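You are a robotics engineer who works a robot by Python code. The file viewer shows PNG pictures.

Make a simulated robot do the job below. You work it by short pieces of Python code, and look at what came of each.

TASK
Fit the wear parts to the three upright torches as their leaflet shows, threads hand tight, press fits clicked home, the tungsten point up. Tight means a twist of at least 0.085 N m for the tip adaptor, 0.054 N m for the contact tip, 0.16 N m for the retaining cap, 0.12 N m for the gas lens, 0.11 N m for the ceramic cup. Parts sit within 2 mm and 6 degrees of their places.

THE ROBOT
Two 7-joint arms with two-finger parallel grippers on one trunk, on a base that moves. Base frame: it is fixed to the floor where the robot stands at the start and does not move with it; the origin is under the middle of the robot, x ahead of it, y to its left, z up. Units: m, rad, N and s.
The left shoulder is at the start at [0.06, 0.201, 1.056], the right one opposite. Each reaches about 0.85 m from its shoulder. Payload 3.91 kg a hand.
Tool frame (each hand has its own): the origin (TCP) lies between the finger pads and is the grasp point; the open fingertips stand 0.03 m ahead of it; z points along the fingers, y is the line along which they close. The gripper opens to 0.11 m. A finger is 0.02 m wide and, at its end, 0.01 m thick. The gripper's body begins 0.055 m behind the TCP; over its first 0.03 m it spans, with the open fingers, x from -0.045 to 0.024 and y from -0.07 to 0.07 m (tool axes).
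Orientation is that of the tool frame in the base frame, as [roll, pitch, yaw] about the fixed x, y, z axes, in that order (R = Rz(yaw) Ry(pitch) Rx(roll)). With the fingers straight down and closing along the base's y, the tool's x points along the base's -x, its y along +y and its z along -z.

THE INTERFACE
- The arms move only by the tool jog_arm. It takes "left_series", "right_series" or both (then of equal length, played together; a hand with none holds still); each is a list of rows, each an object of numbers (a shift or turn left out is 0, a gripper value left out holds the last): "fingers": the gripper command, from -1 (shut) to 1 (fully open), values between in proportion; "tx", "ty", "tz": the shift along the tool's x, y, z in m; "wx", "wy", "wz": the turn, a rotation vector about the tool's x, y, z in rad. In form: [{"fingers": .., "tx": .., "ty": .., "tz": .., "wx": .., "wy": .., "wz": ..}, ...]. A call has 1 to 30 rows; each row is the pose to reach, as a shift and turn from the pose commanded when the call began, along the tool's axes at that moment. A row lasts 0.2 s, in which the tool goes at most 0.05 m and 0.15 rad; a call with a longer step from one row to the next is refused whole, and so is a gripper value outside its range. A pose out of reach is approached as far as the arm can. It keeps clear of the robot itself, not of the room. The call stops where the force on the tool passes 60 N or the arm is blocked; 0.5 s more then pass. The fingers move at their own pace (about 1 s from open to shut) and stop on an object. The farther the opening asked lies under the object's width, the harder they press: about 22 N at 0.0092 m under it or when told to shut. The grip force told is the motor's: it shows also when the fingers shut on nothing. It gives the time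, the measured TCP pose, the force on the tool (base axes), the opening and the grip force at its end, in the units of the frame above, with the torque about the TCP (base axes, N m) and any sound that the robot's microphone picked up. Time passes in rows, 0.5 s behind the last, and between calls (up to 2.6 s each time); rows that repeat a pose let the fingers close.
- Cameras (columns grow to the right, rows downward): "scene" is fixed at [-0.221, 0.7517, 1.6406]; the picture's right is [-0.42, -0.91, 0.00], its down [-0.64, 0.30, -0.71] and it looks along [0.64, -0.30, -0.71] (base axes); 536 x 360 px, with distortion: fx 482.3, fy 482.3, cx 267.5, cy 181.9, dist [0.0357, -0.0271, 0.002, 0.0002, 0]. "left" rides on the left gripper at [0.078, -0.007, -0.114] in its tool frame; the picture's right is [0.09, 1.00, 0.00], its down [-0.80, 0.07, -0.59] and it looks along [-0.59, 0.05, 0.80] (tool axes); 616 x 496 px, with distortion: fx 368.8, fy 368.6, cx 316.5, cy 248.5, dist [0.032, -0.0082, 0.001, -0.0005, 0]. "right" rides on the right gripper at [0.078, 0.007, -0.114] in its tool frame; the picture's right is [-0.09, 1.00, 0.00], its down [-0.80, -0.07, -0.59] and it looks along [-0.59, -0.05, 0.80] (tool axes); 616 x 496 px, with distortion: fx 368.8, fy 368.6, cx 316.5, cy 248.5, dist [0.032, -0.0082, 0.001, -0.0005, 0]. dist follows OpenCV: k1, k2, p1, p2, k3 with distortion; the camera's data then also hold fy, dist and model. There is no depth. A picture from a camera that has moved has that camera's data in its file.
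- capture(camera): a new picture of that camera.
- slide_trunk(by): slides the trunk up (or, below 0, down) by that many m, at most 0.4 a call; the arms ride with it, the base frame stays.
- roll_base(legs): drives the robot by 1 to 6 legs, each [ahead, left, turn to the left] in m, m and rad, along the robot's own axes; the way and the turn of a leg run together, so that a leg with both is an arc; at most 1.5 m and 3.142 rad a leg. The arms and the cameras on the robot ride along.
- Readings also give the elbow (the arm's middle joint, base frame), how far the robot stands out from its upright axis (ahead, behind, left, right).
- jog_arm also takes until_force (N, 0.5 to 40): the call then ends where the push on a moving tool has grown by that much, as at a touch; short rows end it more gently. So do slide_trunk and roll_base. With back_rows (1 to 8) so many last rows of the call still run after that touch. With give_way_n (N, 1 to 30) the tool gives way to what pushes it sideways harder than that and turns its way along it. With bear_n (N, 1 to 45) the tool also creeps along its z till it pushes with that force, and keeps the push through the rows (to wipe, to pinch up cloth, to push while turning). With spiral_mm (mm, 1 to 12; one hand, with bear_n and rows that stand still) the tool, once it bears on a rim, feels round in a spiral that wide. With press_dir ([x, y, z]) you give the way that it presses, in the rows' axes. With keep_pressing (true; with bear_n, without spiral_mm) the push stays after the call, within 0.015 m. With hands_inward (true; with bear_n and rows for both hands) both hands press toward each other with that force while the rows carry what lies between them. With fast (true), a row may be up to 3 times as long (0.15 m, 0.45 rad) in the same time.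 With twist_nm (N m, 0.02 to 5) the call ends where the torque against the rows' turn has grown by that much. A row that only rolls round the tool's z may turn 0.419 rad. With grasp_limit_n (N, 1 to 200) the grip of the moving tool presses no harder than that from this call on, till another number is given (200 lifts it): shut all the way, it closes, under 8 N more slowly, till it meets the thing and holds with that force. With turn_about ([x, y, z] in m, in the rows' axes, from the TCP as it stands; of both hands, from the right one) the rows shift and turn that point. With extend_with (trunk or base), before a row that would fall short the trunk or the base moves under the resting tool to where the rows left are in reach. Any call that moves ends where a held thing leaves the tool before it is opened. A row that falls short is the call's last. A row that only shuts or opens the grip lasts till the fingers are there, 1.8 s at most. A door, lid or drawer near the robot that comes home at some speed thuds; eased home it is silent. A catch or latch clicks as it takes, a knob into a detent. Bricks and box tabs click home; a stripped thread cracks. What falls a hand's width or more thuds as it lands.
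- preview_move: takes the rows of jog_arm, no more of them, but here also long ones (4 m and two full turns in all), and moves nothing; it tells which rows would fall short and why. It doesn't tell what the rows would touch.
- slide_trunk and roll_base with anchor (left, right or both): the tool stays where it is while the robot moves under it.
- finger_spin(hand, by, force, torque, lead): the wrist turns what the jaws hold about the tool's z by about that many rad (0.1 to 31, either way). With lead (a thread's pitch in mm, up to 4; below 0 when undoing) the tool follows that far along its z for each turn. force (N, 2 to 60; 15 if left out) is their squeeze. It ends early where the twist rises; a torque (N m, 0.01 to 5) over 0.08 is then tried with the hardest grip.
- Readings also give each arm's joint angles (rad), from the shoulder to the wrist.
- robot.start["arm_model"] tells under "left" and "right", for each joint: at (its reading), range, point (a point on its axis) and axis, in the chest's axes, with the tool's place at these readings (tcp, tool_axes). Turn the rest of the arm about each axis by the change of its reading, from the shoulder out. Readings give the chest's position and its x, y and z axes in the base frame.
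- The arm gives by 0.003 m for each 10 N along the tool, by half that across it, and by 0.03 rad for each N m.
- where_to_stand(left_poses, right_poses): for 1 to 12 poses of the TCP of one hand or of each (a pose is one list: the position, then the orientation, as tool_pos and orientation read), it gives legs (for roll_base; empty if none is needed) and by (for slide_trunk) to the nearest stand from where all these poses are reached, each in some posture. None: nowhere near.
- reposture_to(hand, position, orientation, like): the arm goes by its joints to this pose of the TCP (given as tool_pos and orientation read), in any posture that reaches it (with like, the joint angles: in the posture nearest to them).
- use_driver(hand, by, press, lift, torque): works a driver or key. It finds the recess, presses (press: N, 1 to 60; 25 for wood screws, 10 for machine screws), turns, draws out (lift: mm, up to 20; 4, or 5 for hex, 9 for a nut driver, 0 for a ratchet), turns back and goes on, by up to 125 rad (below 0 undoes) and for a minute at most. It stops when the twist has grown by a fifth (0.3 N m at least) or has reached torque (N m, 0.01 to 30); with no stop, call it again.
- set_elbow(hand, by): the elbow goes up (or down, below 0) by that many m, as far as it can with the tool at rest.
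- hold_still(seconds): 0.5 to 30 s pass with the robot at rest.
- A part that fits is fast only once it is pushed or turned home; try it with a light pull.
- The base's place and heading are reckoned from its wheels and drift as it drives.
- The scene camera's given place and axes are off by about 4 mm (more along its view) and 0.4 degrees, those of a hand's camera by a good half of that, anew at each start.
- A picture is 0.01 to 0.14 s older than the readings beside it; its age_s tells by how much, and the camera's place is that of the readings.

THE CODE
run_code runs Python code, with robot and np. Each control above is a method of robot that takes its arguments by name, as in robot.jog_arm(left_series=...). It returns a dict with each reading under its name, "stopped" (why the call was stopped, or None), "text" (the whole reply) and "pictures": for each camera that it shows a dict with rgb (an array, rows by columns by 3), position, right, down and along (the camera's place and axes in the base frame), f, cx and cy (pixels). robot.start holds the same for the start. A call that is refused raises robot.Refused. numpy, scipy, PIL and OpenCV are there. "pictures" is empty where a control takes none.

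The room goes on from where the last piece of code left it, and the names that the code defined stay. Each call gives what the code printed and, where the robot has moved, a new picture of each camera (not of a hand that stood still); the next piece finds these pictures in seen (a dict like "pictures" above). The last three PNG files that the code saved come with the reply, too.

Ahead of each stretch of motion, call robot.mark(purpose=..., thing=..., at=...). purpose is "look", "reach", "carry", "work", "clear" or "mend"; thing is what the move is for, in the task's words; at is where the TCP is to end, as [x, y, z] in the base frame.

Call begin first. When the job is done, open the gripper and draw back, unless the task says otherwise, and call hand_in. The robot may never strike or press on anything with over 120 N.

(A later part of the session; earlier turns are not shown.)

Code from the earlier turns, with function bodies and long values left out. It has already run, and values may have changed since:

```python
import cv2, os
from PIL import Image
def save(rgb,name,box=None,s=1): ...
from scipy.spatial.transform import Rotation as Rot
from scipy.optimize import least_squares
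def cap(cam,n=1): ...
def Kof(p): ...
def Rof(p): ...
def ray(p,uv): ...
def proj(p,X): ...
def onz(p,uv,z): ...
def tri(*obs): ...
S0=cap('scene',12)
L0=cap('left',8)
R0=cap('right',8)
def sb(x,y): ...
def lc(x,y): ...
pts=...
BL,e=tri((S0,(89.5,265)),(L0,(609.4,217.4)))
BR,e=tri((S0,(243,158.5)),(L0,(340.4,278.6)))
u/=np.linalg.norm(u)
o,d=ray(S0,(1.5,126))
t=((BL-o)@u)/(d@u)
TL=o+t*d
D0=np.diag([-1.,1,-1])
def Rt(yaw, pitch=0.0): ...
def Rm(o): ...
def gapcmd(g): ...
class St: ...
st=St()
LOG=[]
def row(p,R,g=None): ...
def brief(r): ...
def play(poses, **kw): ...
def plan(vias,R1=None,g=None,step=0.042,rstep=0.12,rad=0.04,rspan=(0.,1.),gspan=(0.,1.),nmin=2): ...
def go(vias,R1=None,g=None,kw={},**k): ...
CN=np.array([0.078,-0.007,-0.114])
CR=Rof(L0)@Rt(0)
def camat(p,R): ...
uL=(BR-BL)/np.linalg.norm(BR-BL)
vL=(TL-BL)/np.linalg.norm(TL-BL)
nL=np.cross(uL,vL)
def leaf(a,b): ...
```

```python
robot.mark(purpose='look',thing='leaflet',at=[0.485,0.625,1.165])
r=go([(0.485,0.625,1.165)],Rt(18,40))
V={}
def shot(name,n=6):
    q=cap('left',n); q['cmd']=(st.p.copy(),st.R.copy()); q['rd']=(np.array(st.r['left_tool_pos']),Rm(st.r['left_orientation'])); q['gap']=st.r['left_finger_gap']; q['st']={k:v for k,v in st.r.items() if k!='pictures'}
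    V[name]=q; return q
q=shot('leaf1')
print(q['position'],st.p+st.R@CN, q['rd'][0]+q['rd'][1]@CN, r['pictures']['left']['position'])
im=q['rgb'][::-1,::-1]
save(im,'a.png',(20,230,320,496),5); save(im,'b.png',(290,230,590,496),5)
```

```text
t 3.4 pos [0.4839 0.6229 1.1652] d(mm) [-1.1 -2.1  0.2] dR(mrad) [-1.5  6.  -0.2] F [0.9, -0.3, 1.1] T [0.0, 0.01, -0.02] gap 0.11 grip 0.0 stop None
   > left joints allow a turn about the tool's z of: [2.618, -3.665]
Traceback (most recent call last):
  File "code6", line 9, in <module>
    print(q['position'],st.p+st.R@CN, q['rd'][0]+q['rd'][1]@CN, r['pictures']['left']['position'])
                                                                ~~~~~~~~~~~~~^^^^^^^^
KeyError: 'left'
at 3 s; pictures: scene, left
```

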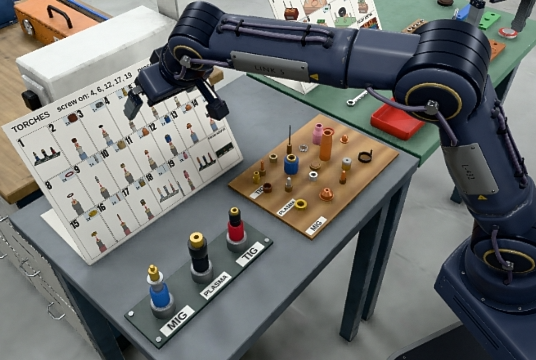

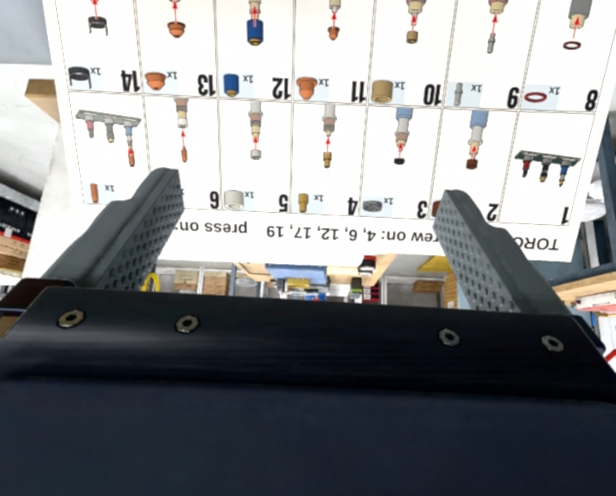

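```python
print(q['position'],st.p+st.R@CN, q['rd'][0]+q['rd'][1]@CN, seen['left']['position'], r['pictures'].keys())
print(r['text'])
im=q['rgb'][::-1,::-1]
save(im,'a.png',(10,260,310,496),5); save(im,'b.png',(280,260,580,496),5)
```

```text
[0.3603 0.5765 1.2037] [0.3606 0.5772 1.2022] [0.3598 0.5752 1.2032] [0.3603 0.5765 1.2037] dict_keys([])
time: 3.4
left_tool_pos: [0.4839, 0.6229, 1.1652]
left_orientation: [3.141, 0.692, -2.828]
left_contact_force: [0.9, -0.3, 1.1]
left_torque: [0.0, 0.01, -0.02]
left_finger_gap: 0.11
left_gripper_force: 0.0
left_joint angles: [0.74, 0.274, 0.017, 1.114, 0.077, 0.897, -0.555]
left_elbow: [0.1286, 0.3696, 1.3397]
right_tool_pos: [0.3766, 0.0019, 1.2094]
right_orientation: [-3.138, -0.003, 3.141]
right_contact_force: [-0.4, -0.5, 0.4]
right_torque: [-0.01, 0.02, 0.0]
right_finger_gap: 0.1101
right_gripper_force: 0.1
right_joint angles: [-0.508, 0.433, 0.41, 1.292, -0.386, 1.726, 0.899]
right_elbow: [0.184, -0.2444, 1.3673]
left joints allow a turn about the tool's z of: [2.618, -3.665]
trunk travel left (down, up): [-0.5, 0.09]
robot x, y, heading: [-0.0008, -0.0028, 0.002]
stands out: [0.529, 0.287, 0.694, 0.318]
chest position: [0.0024, 0.0028, 1.0559]
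chest axes: [[1.0, 0.0, -0.0014], [0.0, 1.0, -0.0011], [0.0014, 0.0011, 1.0]]
at 3 s; pictures: a.png, b.png
```

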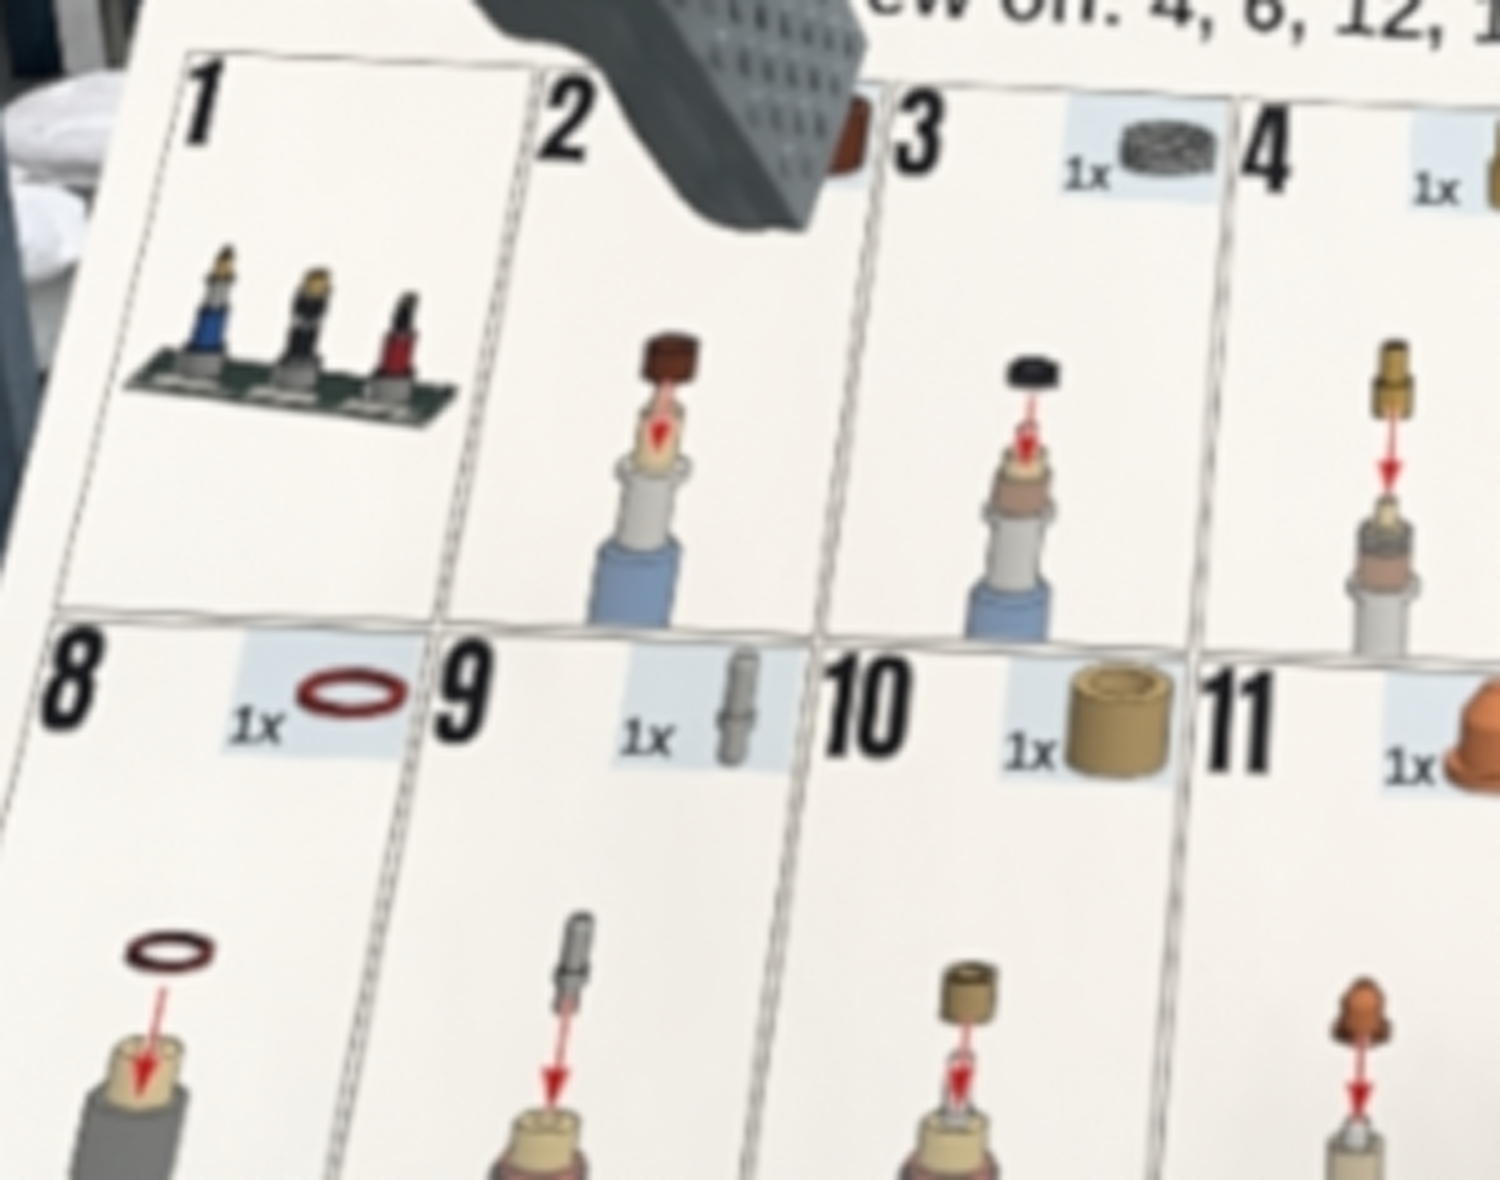

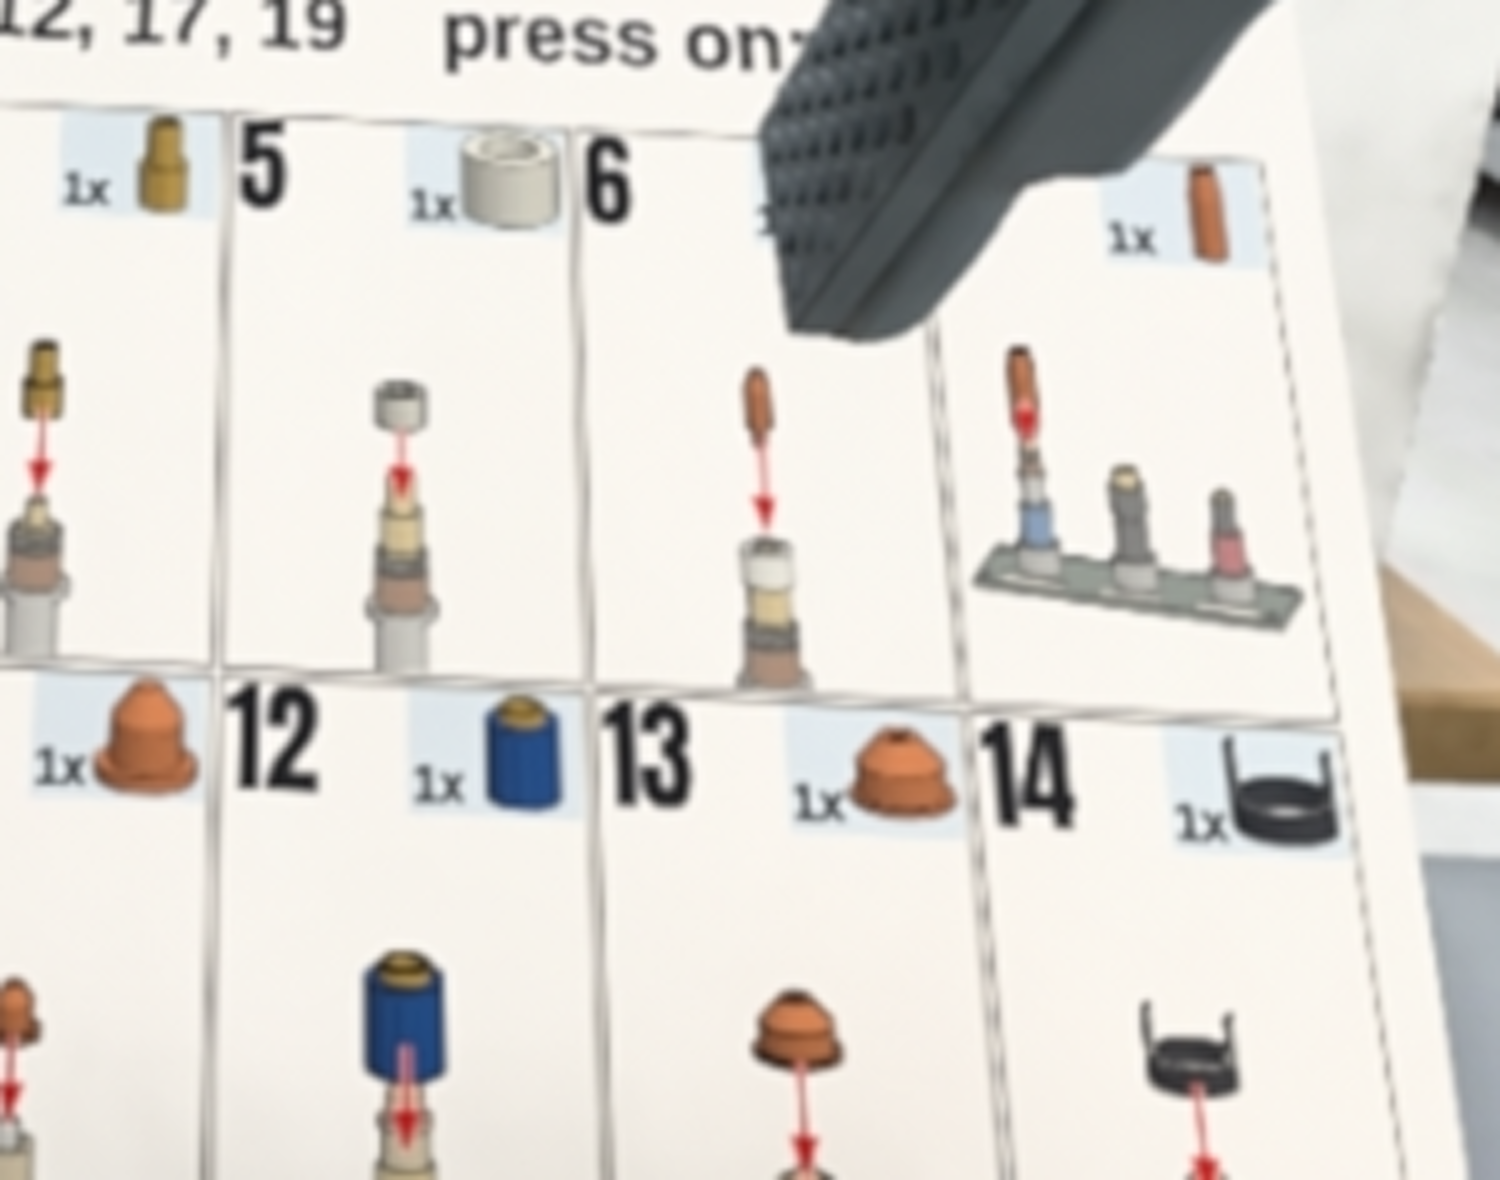

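```python
p2,R2=(0.505,0.555,1.05),Rt(20,21)
qq=camat(p2,R2); print('clear',(np.array(p2)-BL)@nL,(np.array(p2)+R2@[-0.045,0,-0.085]-BL)@nL)
for b in (0.01,0.095,0.18): print(np.round(proj(qq,[leaf(a,b) for a in (0.01,0.067,0.21,0.353,0.41)])).tolist())
robot.mark(purpose='reach',thing='insulator',at=[0.468,0.434,0.9])
r=go([p2],R2)
q=shot('leaf2')
print(q['position'],st.p+st.R@CN, q['rd'][0]+q['rd'][1]@CN)
im=q['rgb'][::-1,::-1]
save(im,'a.png',(0,260,300,496),5); save(im,'b.png',(240,260,540,496),5)
```

```text
clear 0.12006450107488631 0.1561098379491811
[[704.0, 84.0], [625.0, 80.0], [426.0, 70.0], [227.0, 57.0], [146.0, 52.0]]
[[705.0, 201.0], [624.0, 196.0], [422.0, 186.0], [220.0, 175.0], [137.0, 170.0]]
[[708.0, 322.0], [625.0, 318.0], [418.0, 306.0], [212.0, 296.0], [127.0, 292.0]]
t 5.1 pos [0.5037 0.5549 1.049 ] d(mm) [-1.3 -0.1 -1. ] dR(mrad) [ 2.6  2.6 -0.2] F [-0.2, -0.3, 0.0] T [0.01, -0.03, -0.02] gap 0.11 grip 0.0 stop None
   > left joints allow a turn about the tool's z of: [2.967, -3.84]
[0.3992 0.5096 1.1277] [0.4006 0.5095 1.1285] [0.3995 0.5093 1.1276]
at 5 s; pictures: scene, left, a.png, b.png
```

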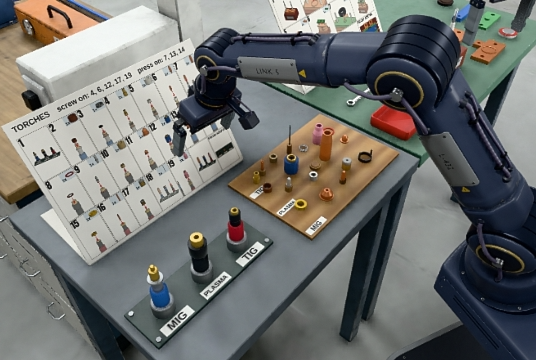

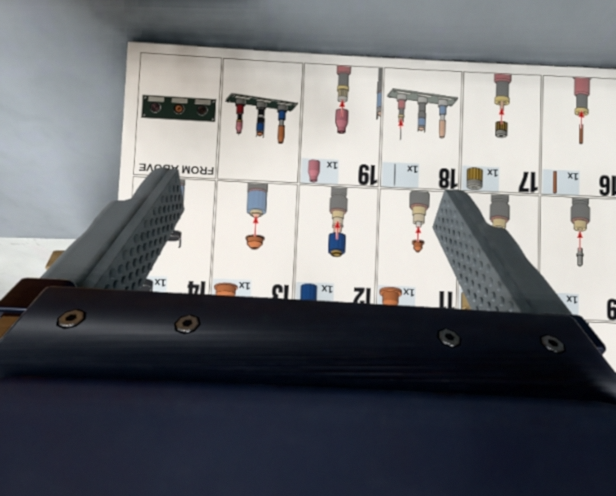

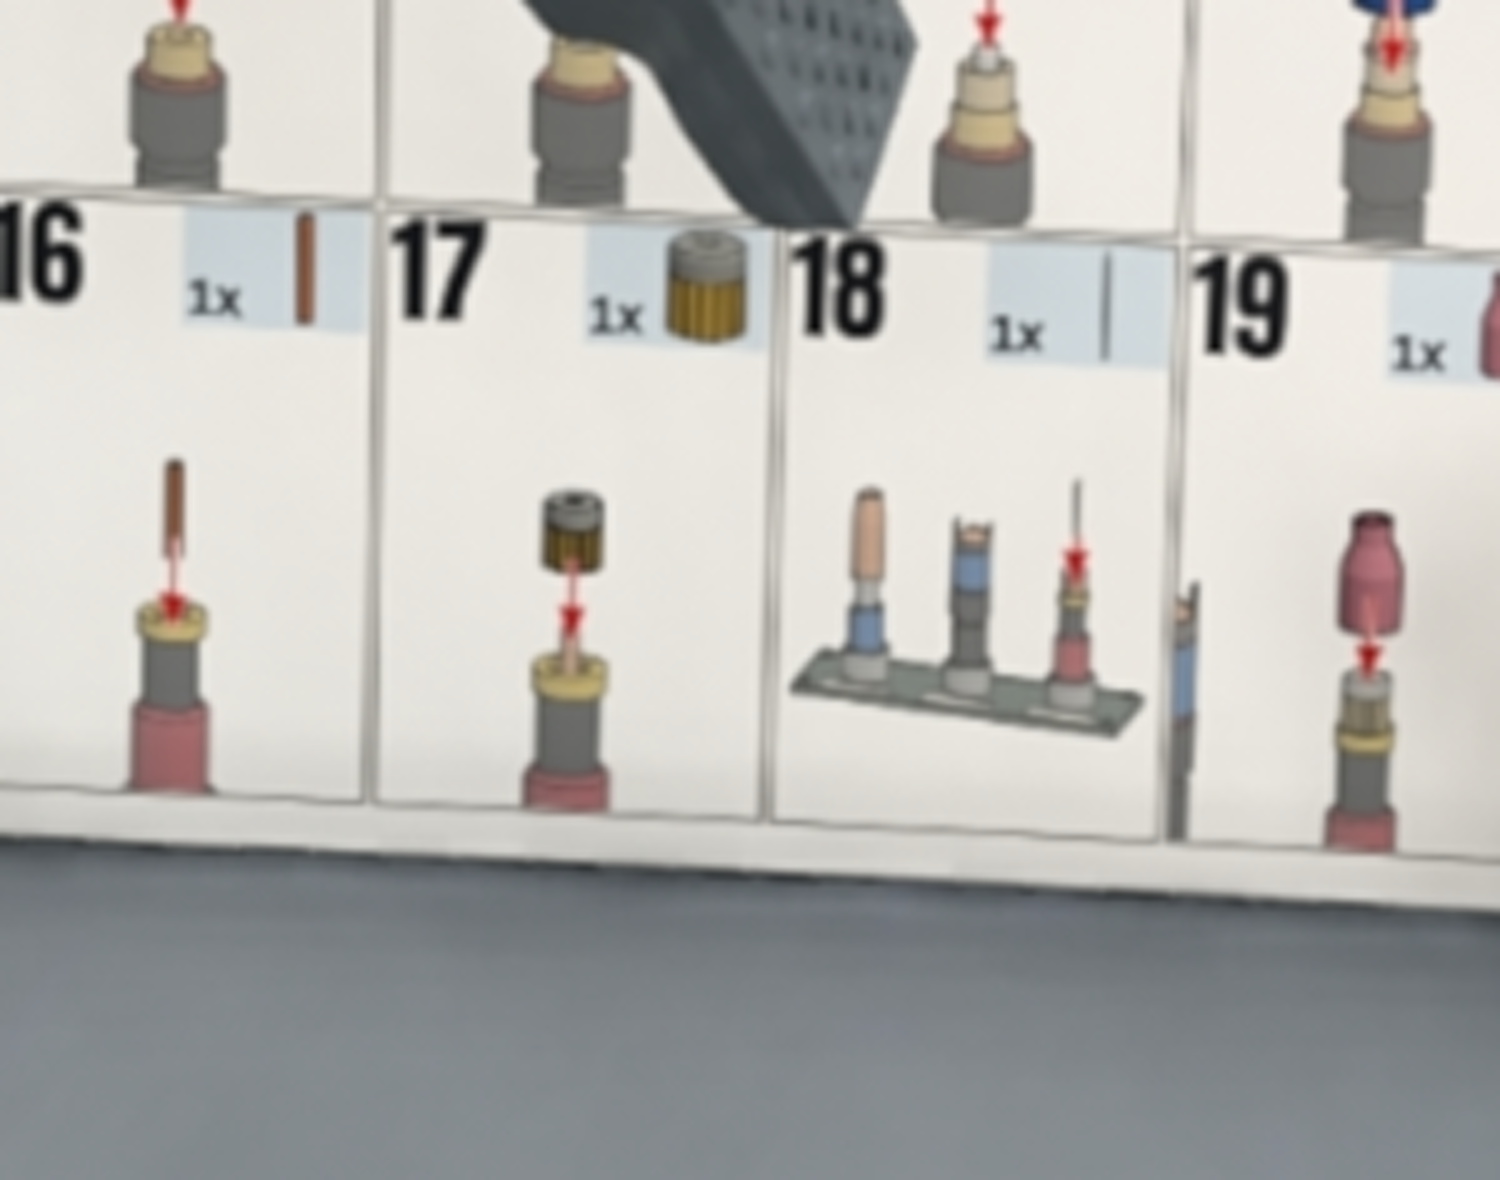

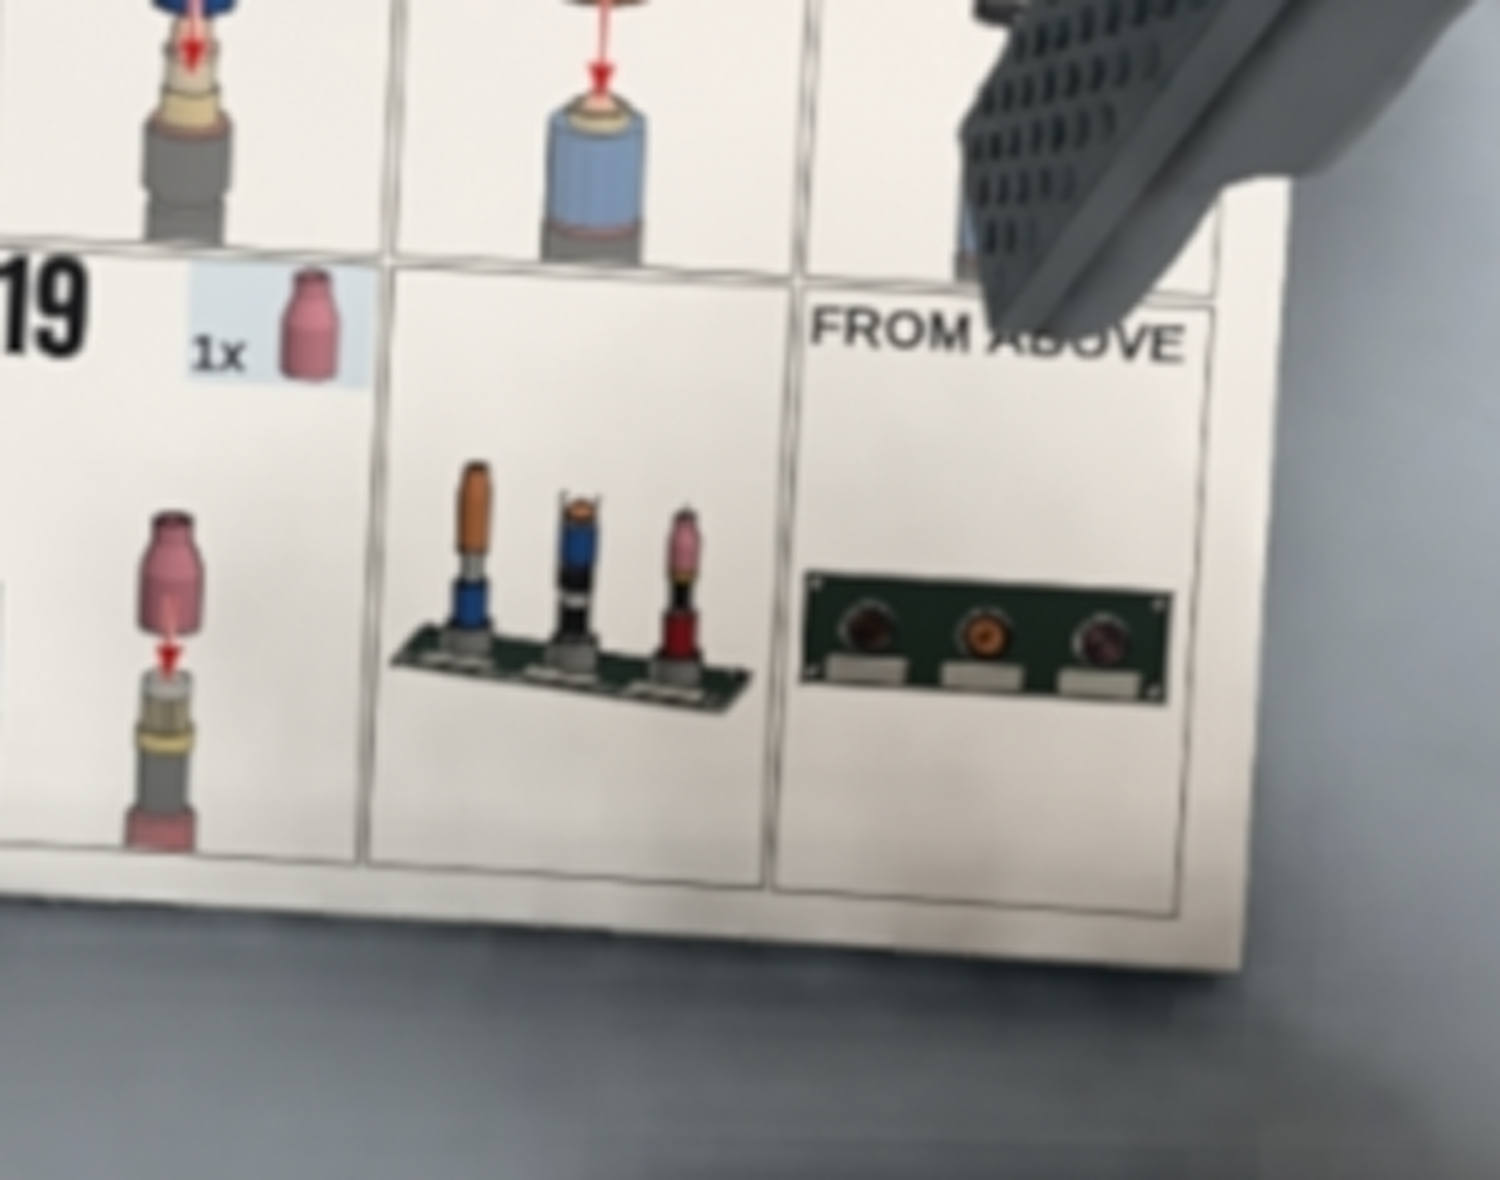

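```python
RC=[(R0['position'],Rof(R0))]
def rcam():
    q=robot.capture(camera='right')['pictures']['right']; RC.append((q['position'],Rof(q))); print('rightcam',q['position'],np.round(Rot.from_matrix(Rof(q).T@RC[0][1]).as_rotvec()*1e3,2),'rd',st.r['right_tool_pos'],st.r['right_orientation']); return q
print(R0['position']); rcam()
robot.mark(purpose='reach',thing='insulator',at=[0.468,0.434,0.895])
r=go([(0.475,0.46,1.03),(0.468,0.434,0.99)],Rt(22),g=0.06,rspan=(0,.85))
q=shot('ins1'); rcam()
print(q['position'],st.p+st.R@CN, q['rd'][0]+q['rd'][1]@CN)
save(q['rgb'],'a.png',(0,0,616,300),2.5)
```

```text
[0.3005 0.0081 1.3234]
rightcam [0.3009 0.009  1.3234] [-0.28  0.15  0.52] rd [0.3766, 0.002, 1.2094] [-3.138, -0.003, 3.141]
t 7.5 pos [0.4676 0.4321 0.9916] d(mm) [-0.4 -1.9  1.6] dR(mrad) [-1.3  1.6 -0.4] F [0.1, -0.2, 0.4] T [0.0, -0.05, 0.04] gap 0.0599 grip 0.1 stop None
   > left joints allow a turn about the tool's z of: [3.316, -3.84]
rightcam [0.301  0.0088 1.3234] [-0.07  0.36  0.42] rd [0.3767, 0.0018, 1.2093] [-3.138, -0.003, 3.141]
[0.3959 0.397  1.1063] [0.3983 0.3983 1.104 ] [0.3981 0.3966 1.1058]
at 7 s; pictures: scene, left, a.png
```

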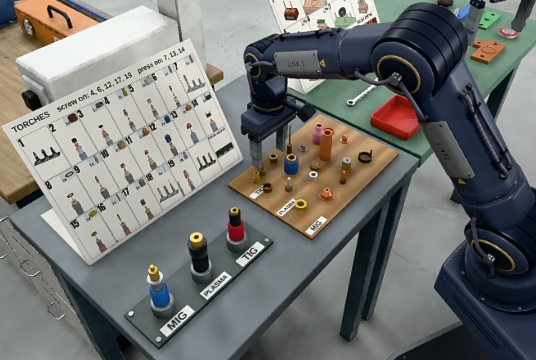

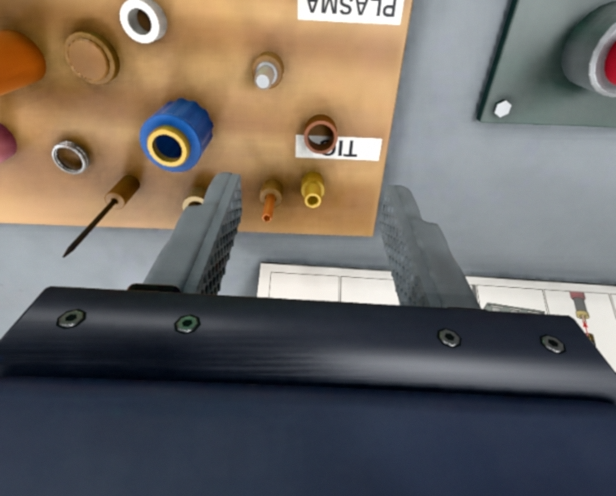

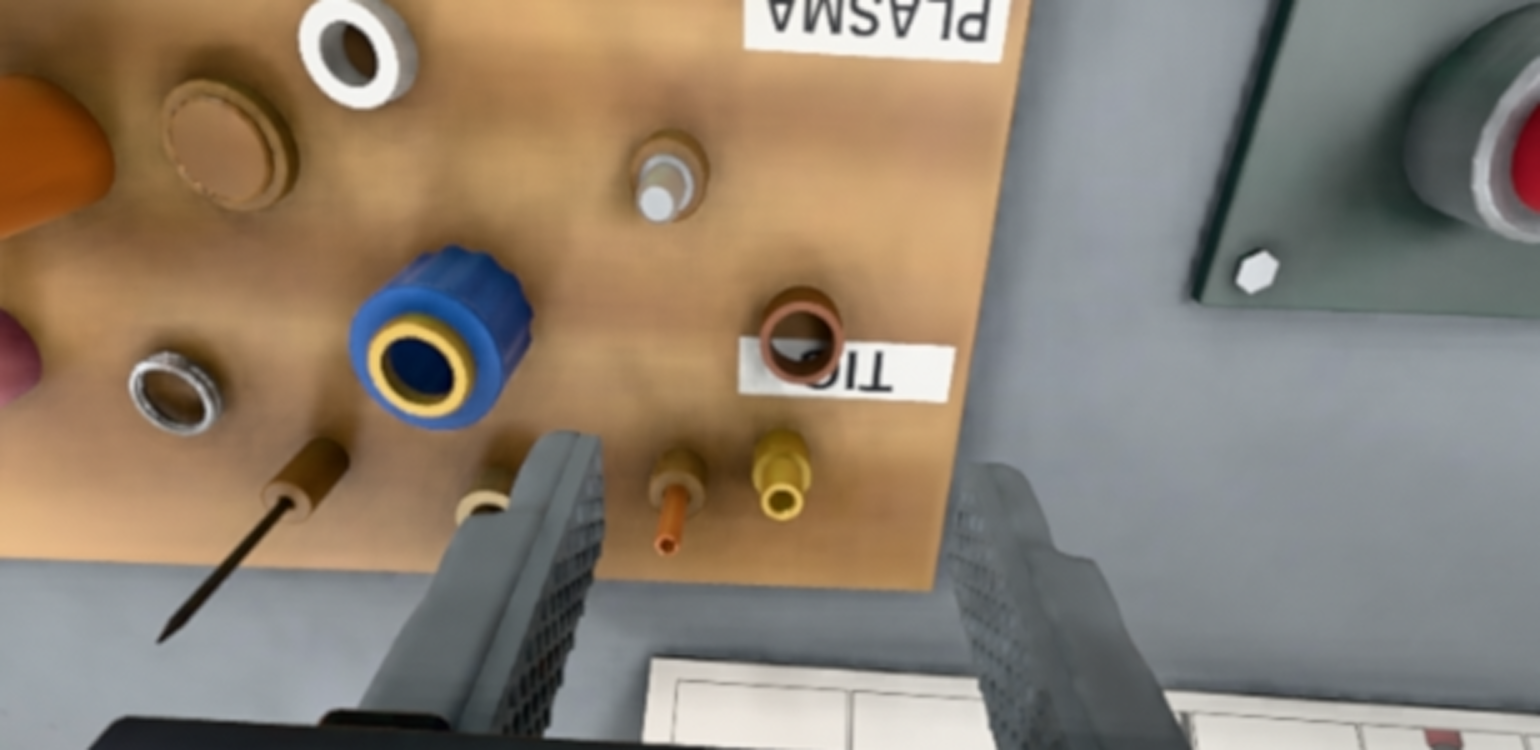

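```python
from PIL import ImageDraw
def zoom(q,name,box,s,pts=None,curves=None,grid=10,gain=1.0,gamma=1.0):
    x0,y0,x1,y1=[int(round(b)) for b in box]; H,W=q['rgb'].shape[:2]
    x0=max(x0,0);y0=max(y0,0);x1=min(x1,W);y1=min(y1,H)
    a=q['f32'] if 'f32' in q else q['rgb'].astype(np.float32)
    a=cv2.resize(np.ascontiguousarray(a[y0:y1,x0:x1]),None,fx=s,fy=s,interpolation=cv2.INTER_CUBIC)
    a=np.clip(255*(np.clip(a,0,255)/255*gain)**gamma,0,255).astype(np.uint8)
    im=Image.fromarray(a); d=ImageDraw.Draw(im)
    T=lambda u,v:((u-x0+.5)*s-.5,(v-y0+.5)*s-.5)
    if grid:
        for u in range((x0//grid+1)*grid,x1,grid): x,_=T(u,0); d.line([(x,0),(x,8)],fill=(255,255,0)); d.text((x-8,9),str(u),fill=(255,255,0))
        for v in range((y0//grid+1)*grid,y1,grid): _,y=T(0,v); d.line([(0,y),(8,y)],fill=(255,255,0)); d.text((10,y-5),str(v),fill=(255,255,0))
    cols=[(0,255,0),(255,0,255),(0,255,255),(255,0,0),(255,255,0),(0,0,255)]
    for i,c in enumerate(curves or []):
        for u,v in c: x,y=T(u,v); d.ellipse([x-1,y-1,x+1,y+1],fill=cols[i%6])
    for u,v in (pts if pts is not None else []):
        x,y=T(u,v); d.line([(x-5,y),(x+5,y)],fill=(255,0,0)); d.line([(x,y-5),(x,y+5)],fill=(255,0,0))
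    if name: im.save(name)
    return im
def hcat(ims,name):
    W=sum(i.width for i in ims)+6*(len(ims)-1); H=max(i.height for i in ims); o=Image.new('RGB',(W,H)); x=0
    for i in ims: o.paste(i,(x,0)); x+=i.width+6
    o.save(name)
for k,q in [('L0',L0)]+list(V.items()):
    Rtool=q['rd'][1] if 'rd' in q else Rm(robot.start['left_orientation']); pt=q['rd'][0] if 'rd' in q else np.array(robot.start['left_tool_pos'])
    print(k,Rtool.T@(q['position']-pt),(Rof(q)@Rtool).ravel())
    if 'cmd' in q: print('   cmd',q['cmd'][1].T@(q['position']-q['cmd'][0]),(Rof(q)@q['cmd'][1]).ravel())
Rtool=Rm(robot.start['right_orientation']); print('R0',Rtool.T@(R0['position']-robot.start['right_tool_pos']),(Rof(R0)@Rtool).ravel())
q=V['leaf2']
hcat([zoom(q,None,(130,155,200,300),8,gamma=.7),zoom(q,None,(420,175,490,320),8,gamma=.7)],'a.png')
q=V['ins1']
hcat([zoom(q,None,(185,160,255,305),8,gamma=.7),zoom(q,None,(365,170,435,315),8,gamma=.7)],'b.png')
```

```text
L0 [ 0.0781 -0.0061 -0.1152] [ 0.0907  0.9959  0.0021 -0.7998  0.0741 -0.5956 -0.5933  0.0523  0.8032]
leaf1 [ 0.077  -0.0059 -0.1138] [ 0.0884  0.9961 -0.0019 -0.8002  0.0699 -0.5956 -0.5932  0.0542  0.8033]
   cmd [ 0.0775 -0.0076 -0.1155] [ 0.088   0.9961 -0.0027 -0.8039  0.0694 -0.5907 -0.5882  0.0541  0.8069]
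leaf2 [ 0.0781 -0.0066 -0.1141] [ 0.0876  0.9962  0.0014 -0.8003  0.0713 -0.5953 -0.5931  0.051   0.8035]
   cmd [ 0.0795 -0.0065 -0.1137] [ 0.0863  0.9963 -0.0018 -0.8013  0.0683 -0.5943 -0.592   0.0527  0.8042]
ins1 [ 0.0799 -0.0058 -0.1145] [ 0.091   0.9958 -0.0006 -0.8007  0.0728 -0.5946 -0.5921  0.0546  0.804 ]
   cmd [ 0.0807 -0.0073 -0.1163] [ 0.0906  0.9959 -0.0002 -0.8019  0.0729 -0.593  -0.5905  0.0539  0.8052]
R0 [ 0.0762  0.0064 -0.1138] [-0.0888  0.996  -0.0021 -0.7997 -0.0726 -0.596  -0.5938 -0.0513  0.803 ]
at 7 s; pictures: a.png, b.png
```

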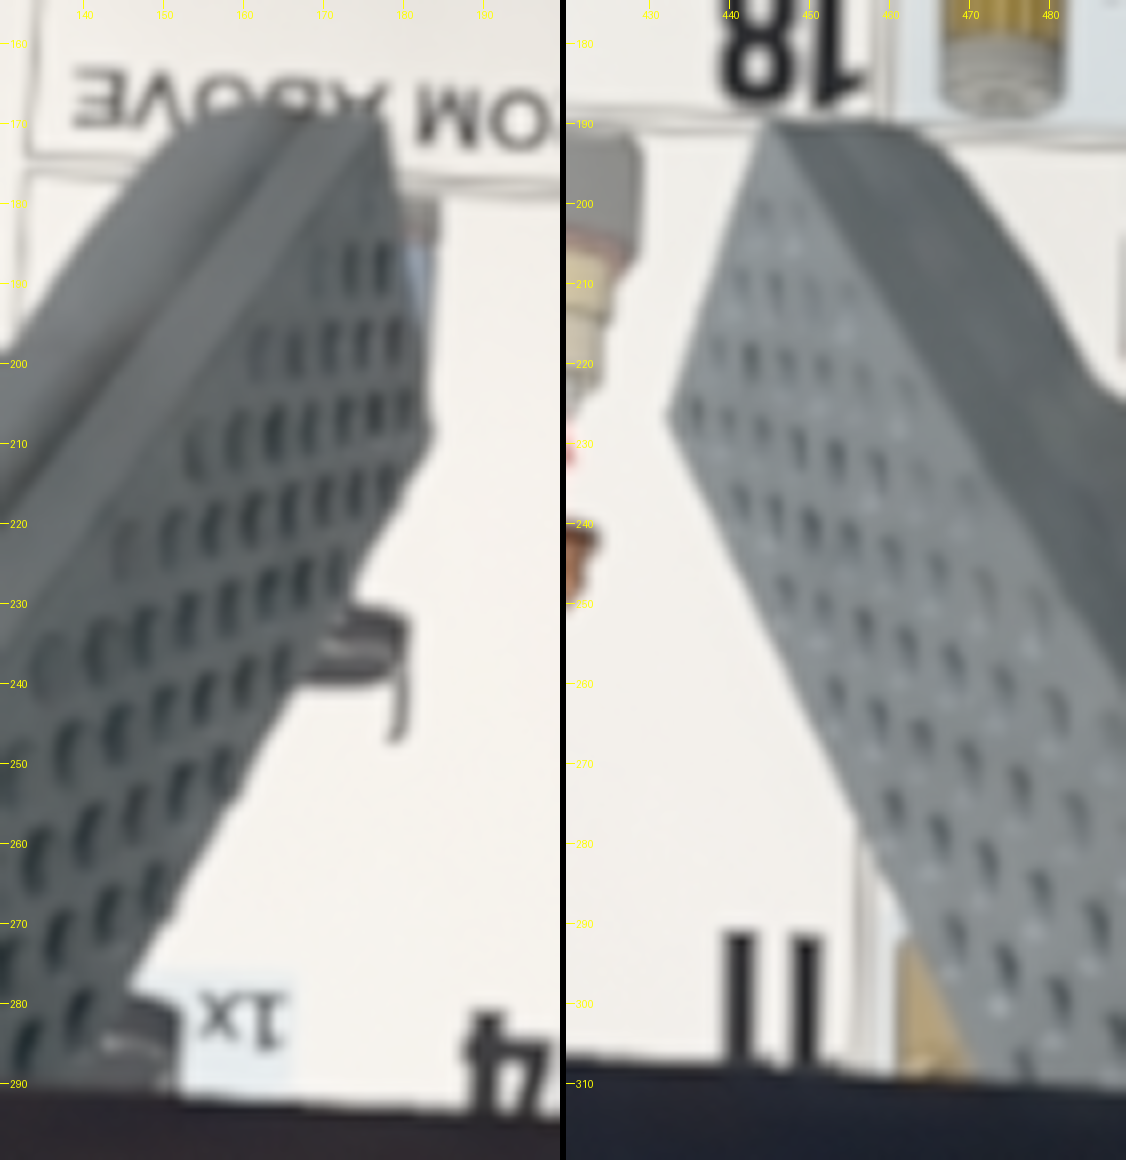

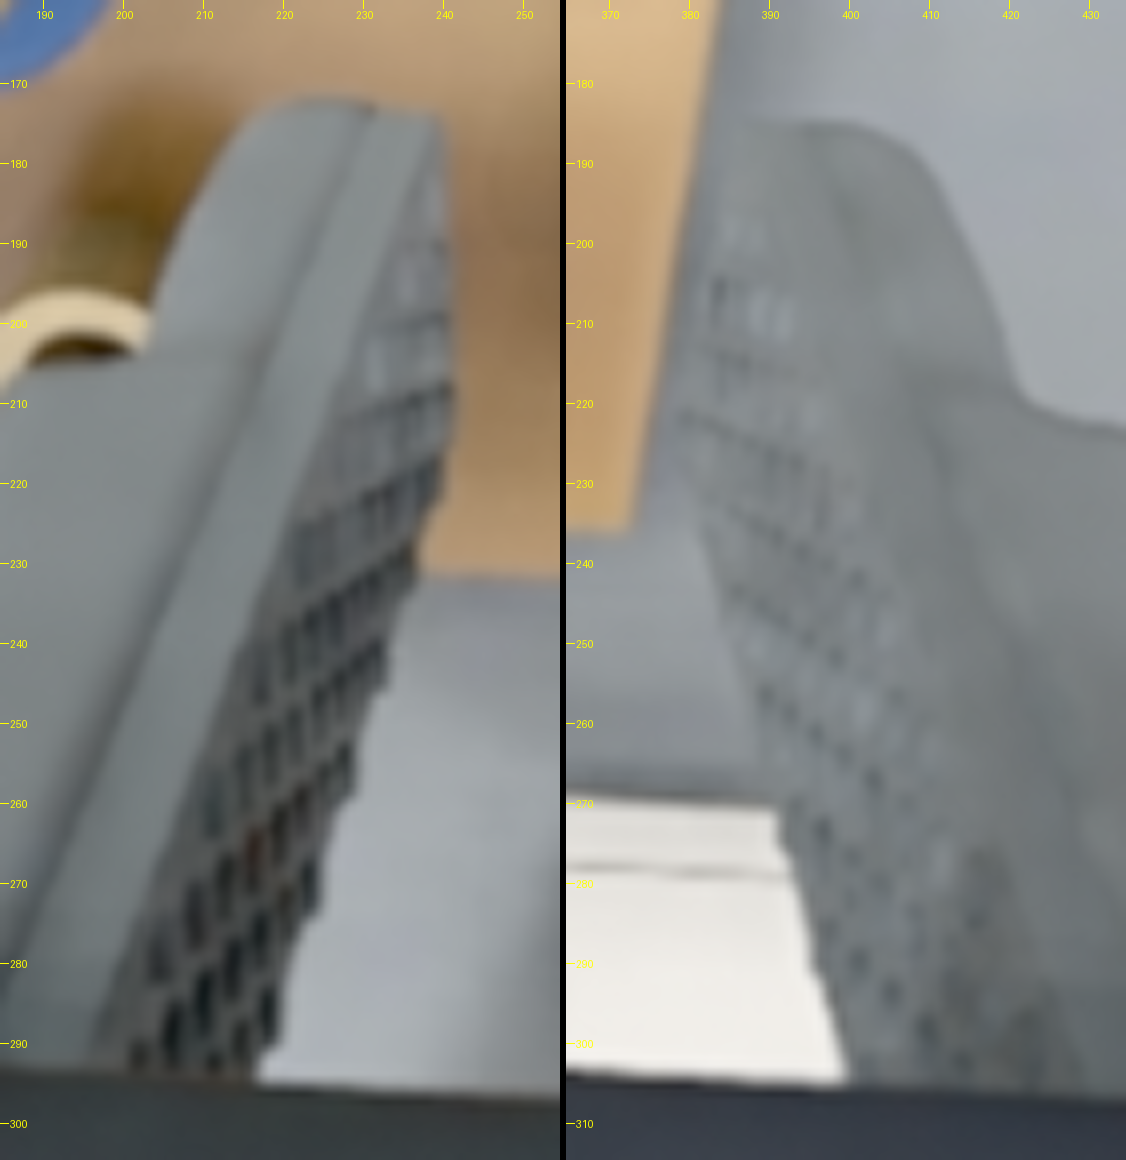

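```python
CR0=np.mean([Rof(q)@q['rd'][1] for q in V.values()]+[Rof(L0)@Rm(robot.start['left_orientation'])],0); u_,_,v_=np.linalg.svd(CR0); CR0=u_@v_; print(CR0)
def mkcam(pos,M):
    q={k:L0[k] for k in ('f','fy','cx','cy','dist')}; q['position']=np.array(pos,float); q['right'],q['down'],q['along']=M; return q
FT=[(0.11,1,-1,(176.6,168.6)),(0.11,-1,-1,(183.4,208.3)),(0.11,1,1,(444.2,189.6)),(0.11,-1,1,(432.0,226.8)),(0.0599,1,-1,(239.6,173.8))]
def fres(x,sr=0.003):
    c=mkcam(x[:3],CR0@Rot.from_rotvec(x[3:6]).as_matrix().T)
    e=[(proj(c,[sx*x[6],sy*g/2,0.03])[0]-uv)/0.3 for g,sx,sy,uv in FT]
    return np.r_[np.ravel(e),x[3:6]/sr]
s=least_squares(fres,np.r_[CN,0,0,0,0.01],x_scale=1e-3); print(s.x,s.fun)
print(proj(mkcam(CN,CR0),[[.01,-.055,.03],[-.01,-.055,.03],[.01,.055,.03],[-.01,.055,.03]]))
q=V['ins1']
zoom(q,'a.png',(240,0,420,240),5)
zoom(q,'b.png',(0,0,240,270),4)
```

```text
[[ 0.0894  0.996   0.0003]
 [-0.8003  0.072  -0.5953]
 [-0.5929  0.053   0.8035]]
[ 0.0769 -0.0044 -0.1091  0.     -0.0007  0.0037  0.0093] [ 0.905  -0.2055 -1.5118  0.3661 -0.1751  0.3994 -0.0019 -0.1482  0.6842 -0.3937  0.0118 -0.2349  1.2242]
[[186.3875 164.6424]
 [191.8656 206.5635]
 [445.9402 186.2145]
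 [432.9734 225.1455]]
at 7 s; pictures: a.png, b.png
```

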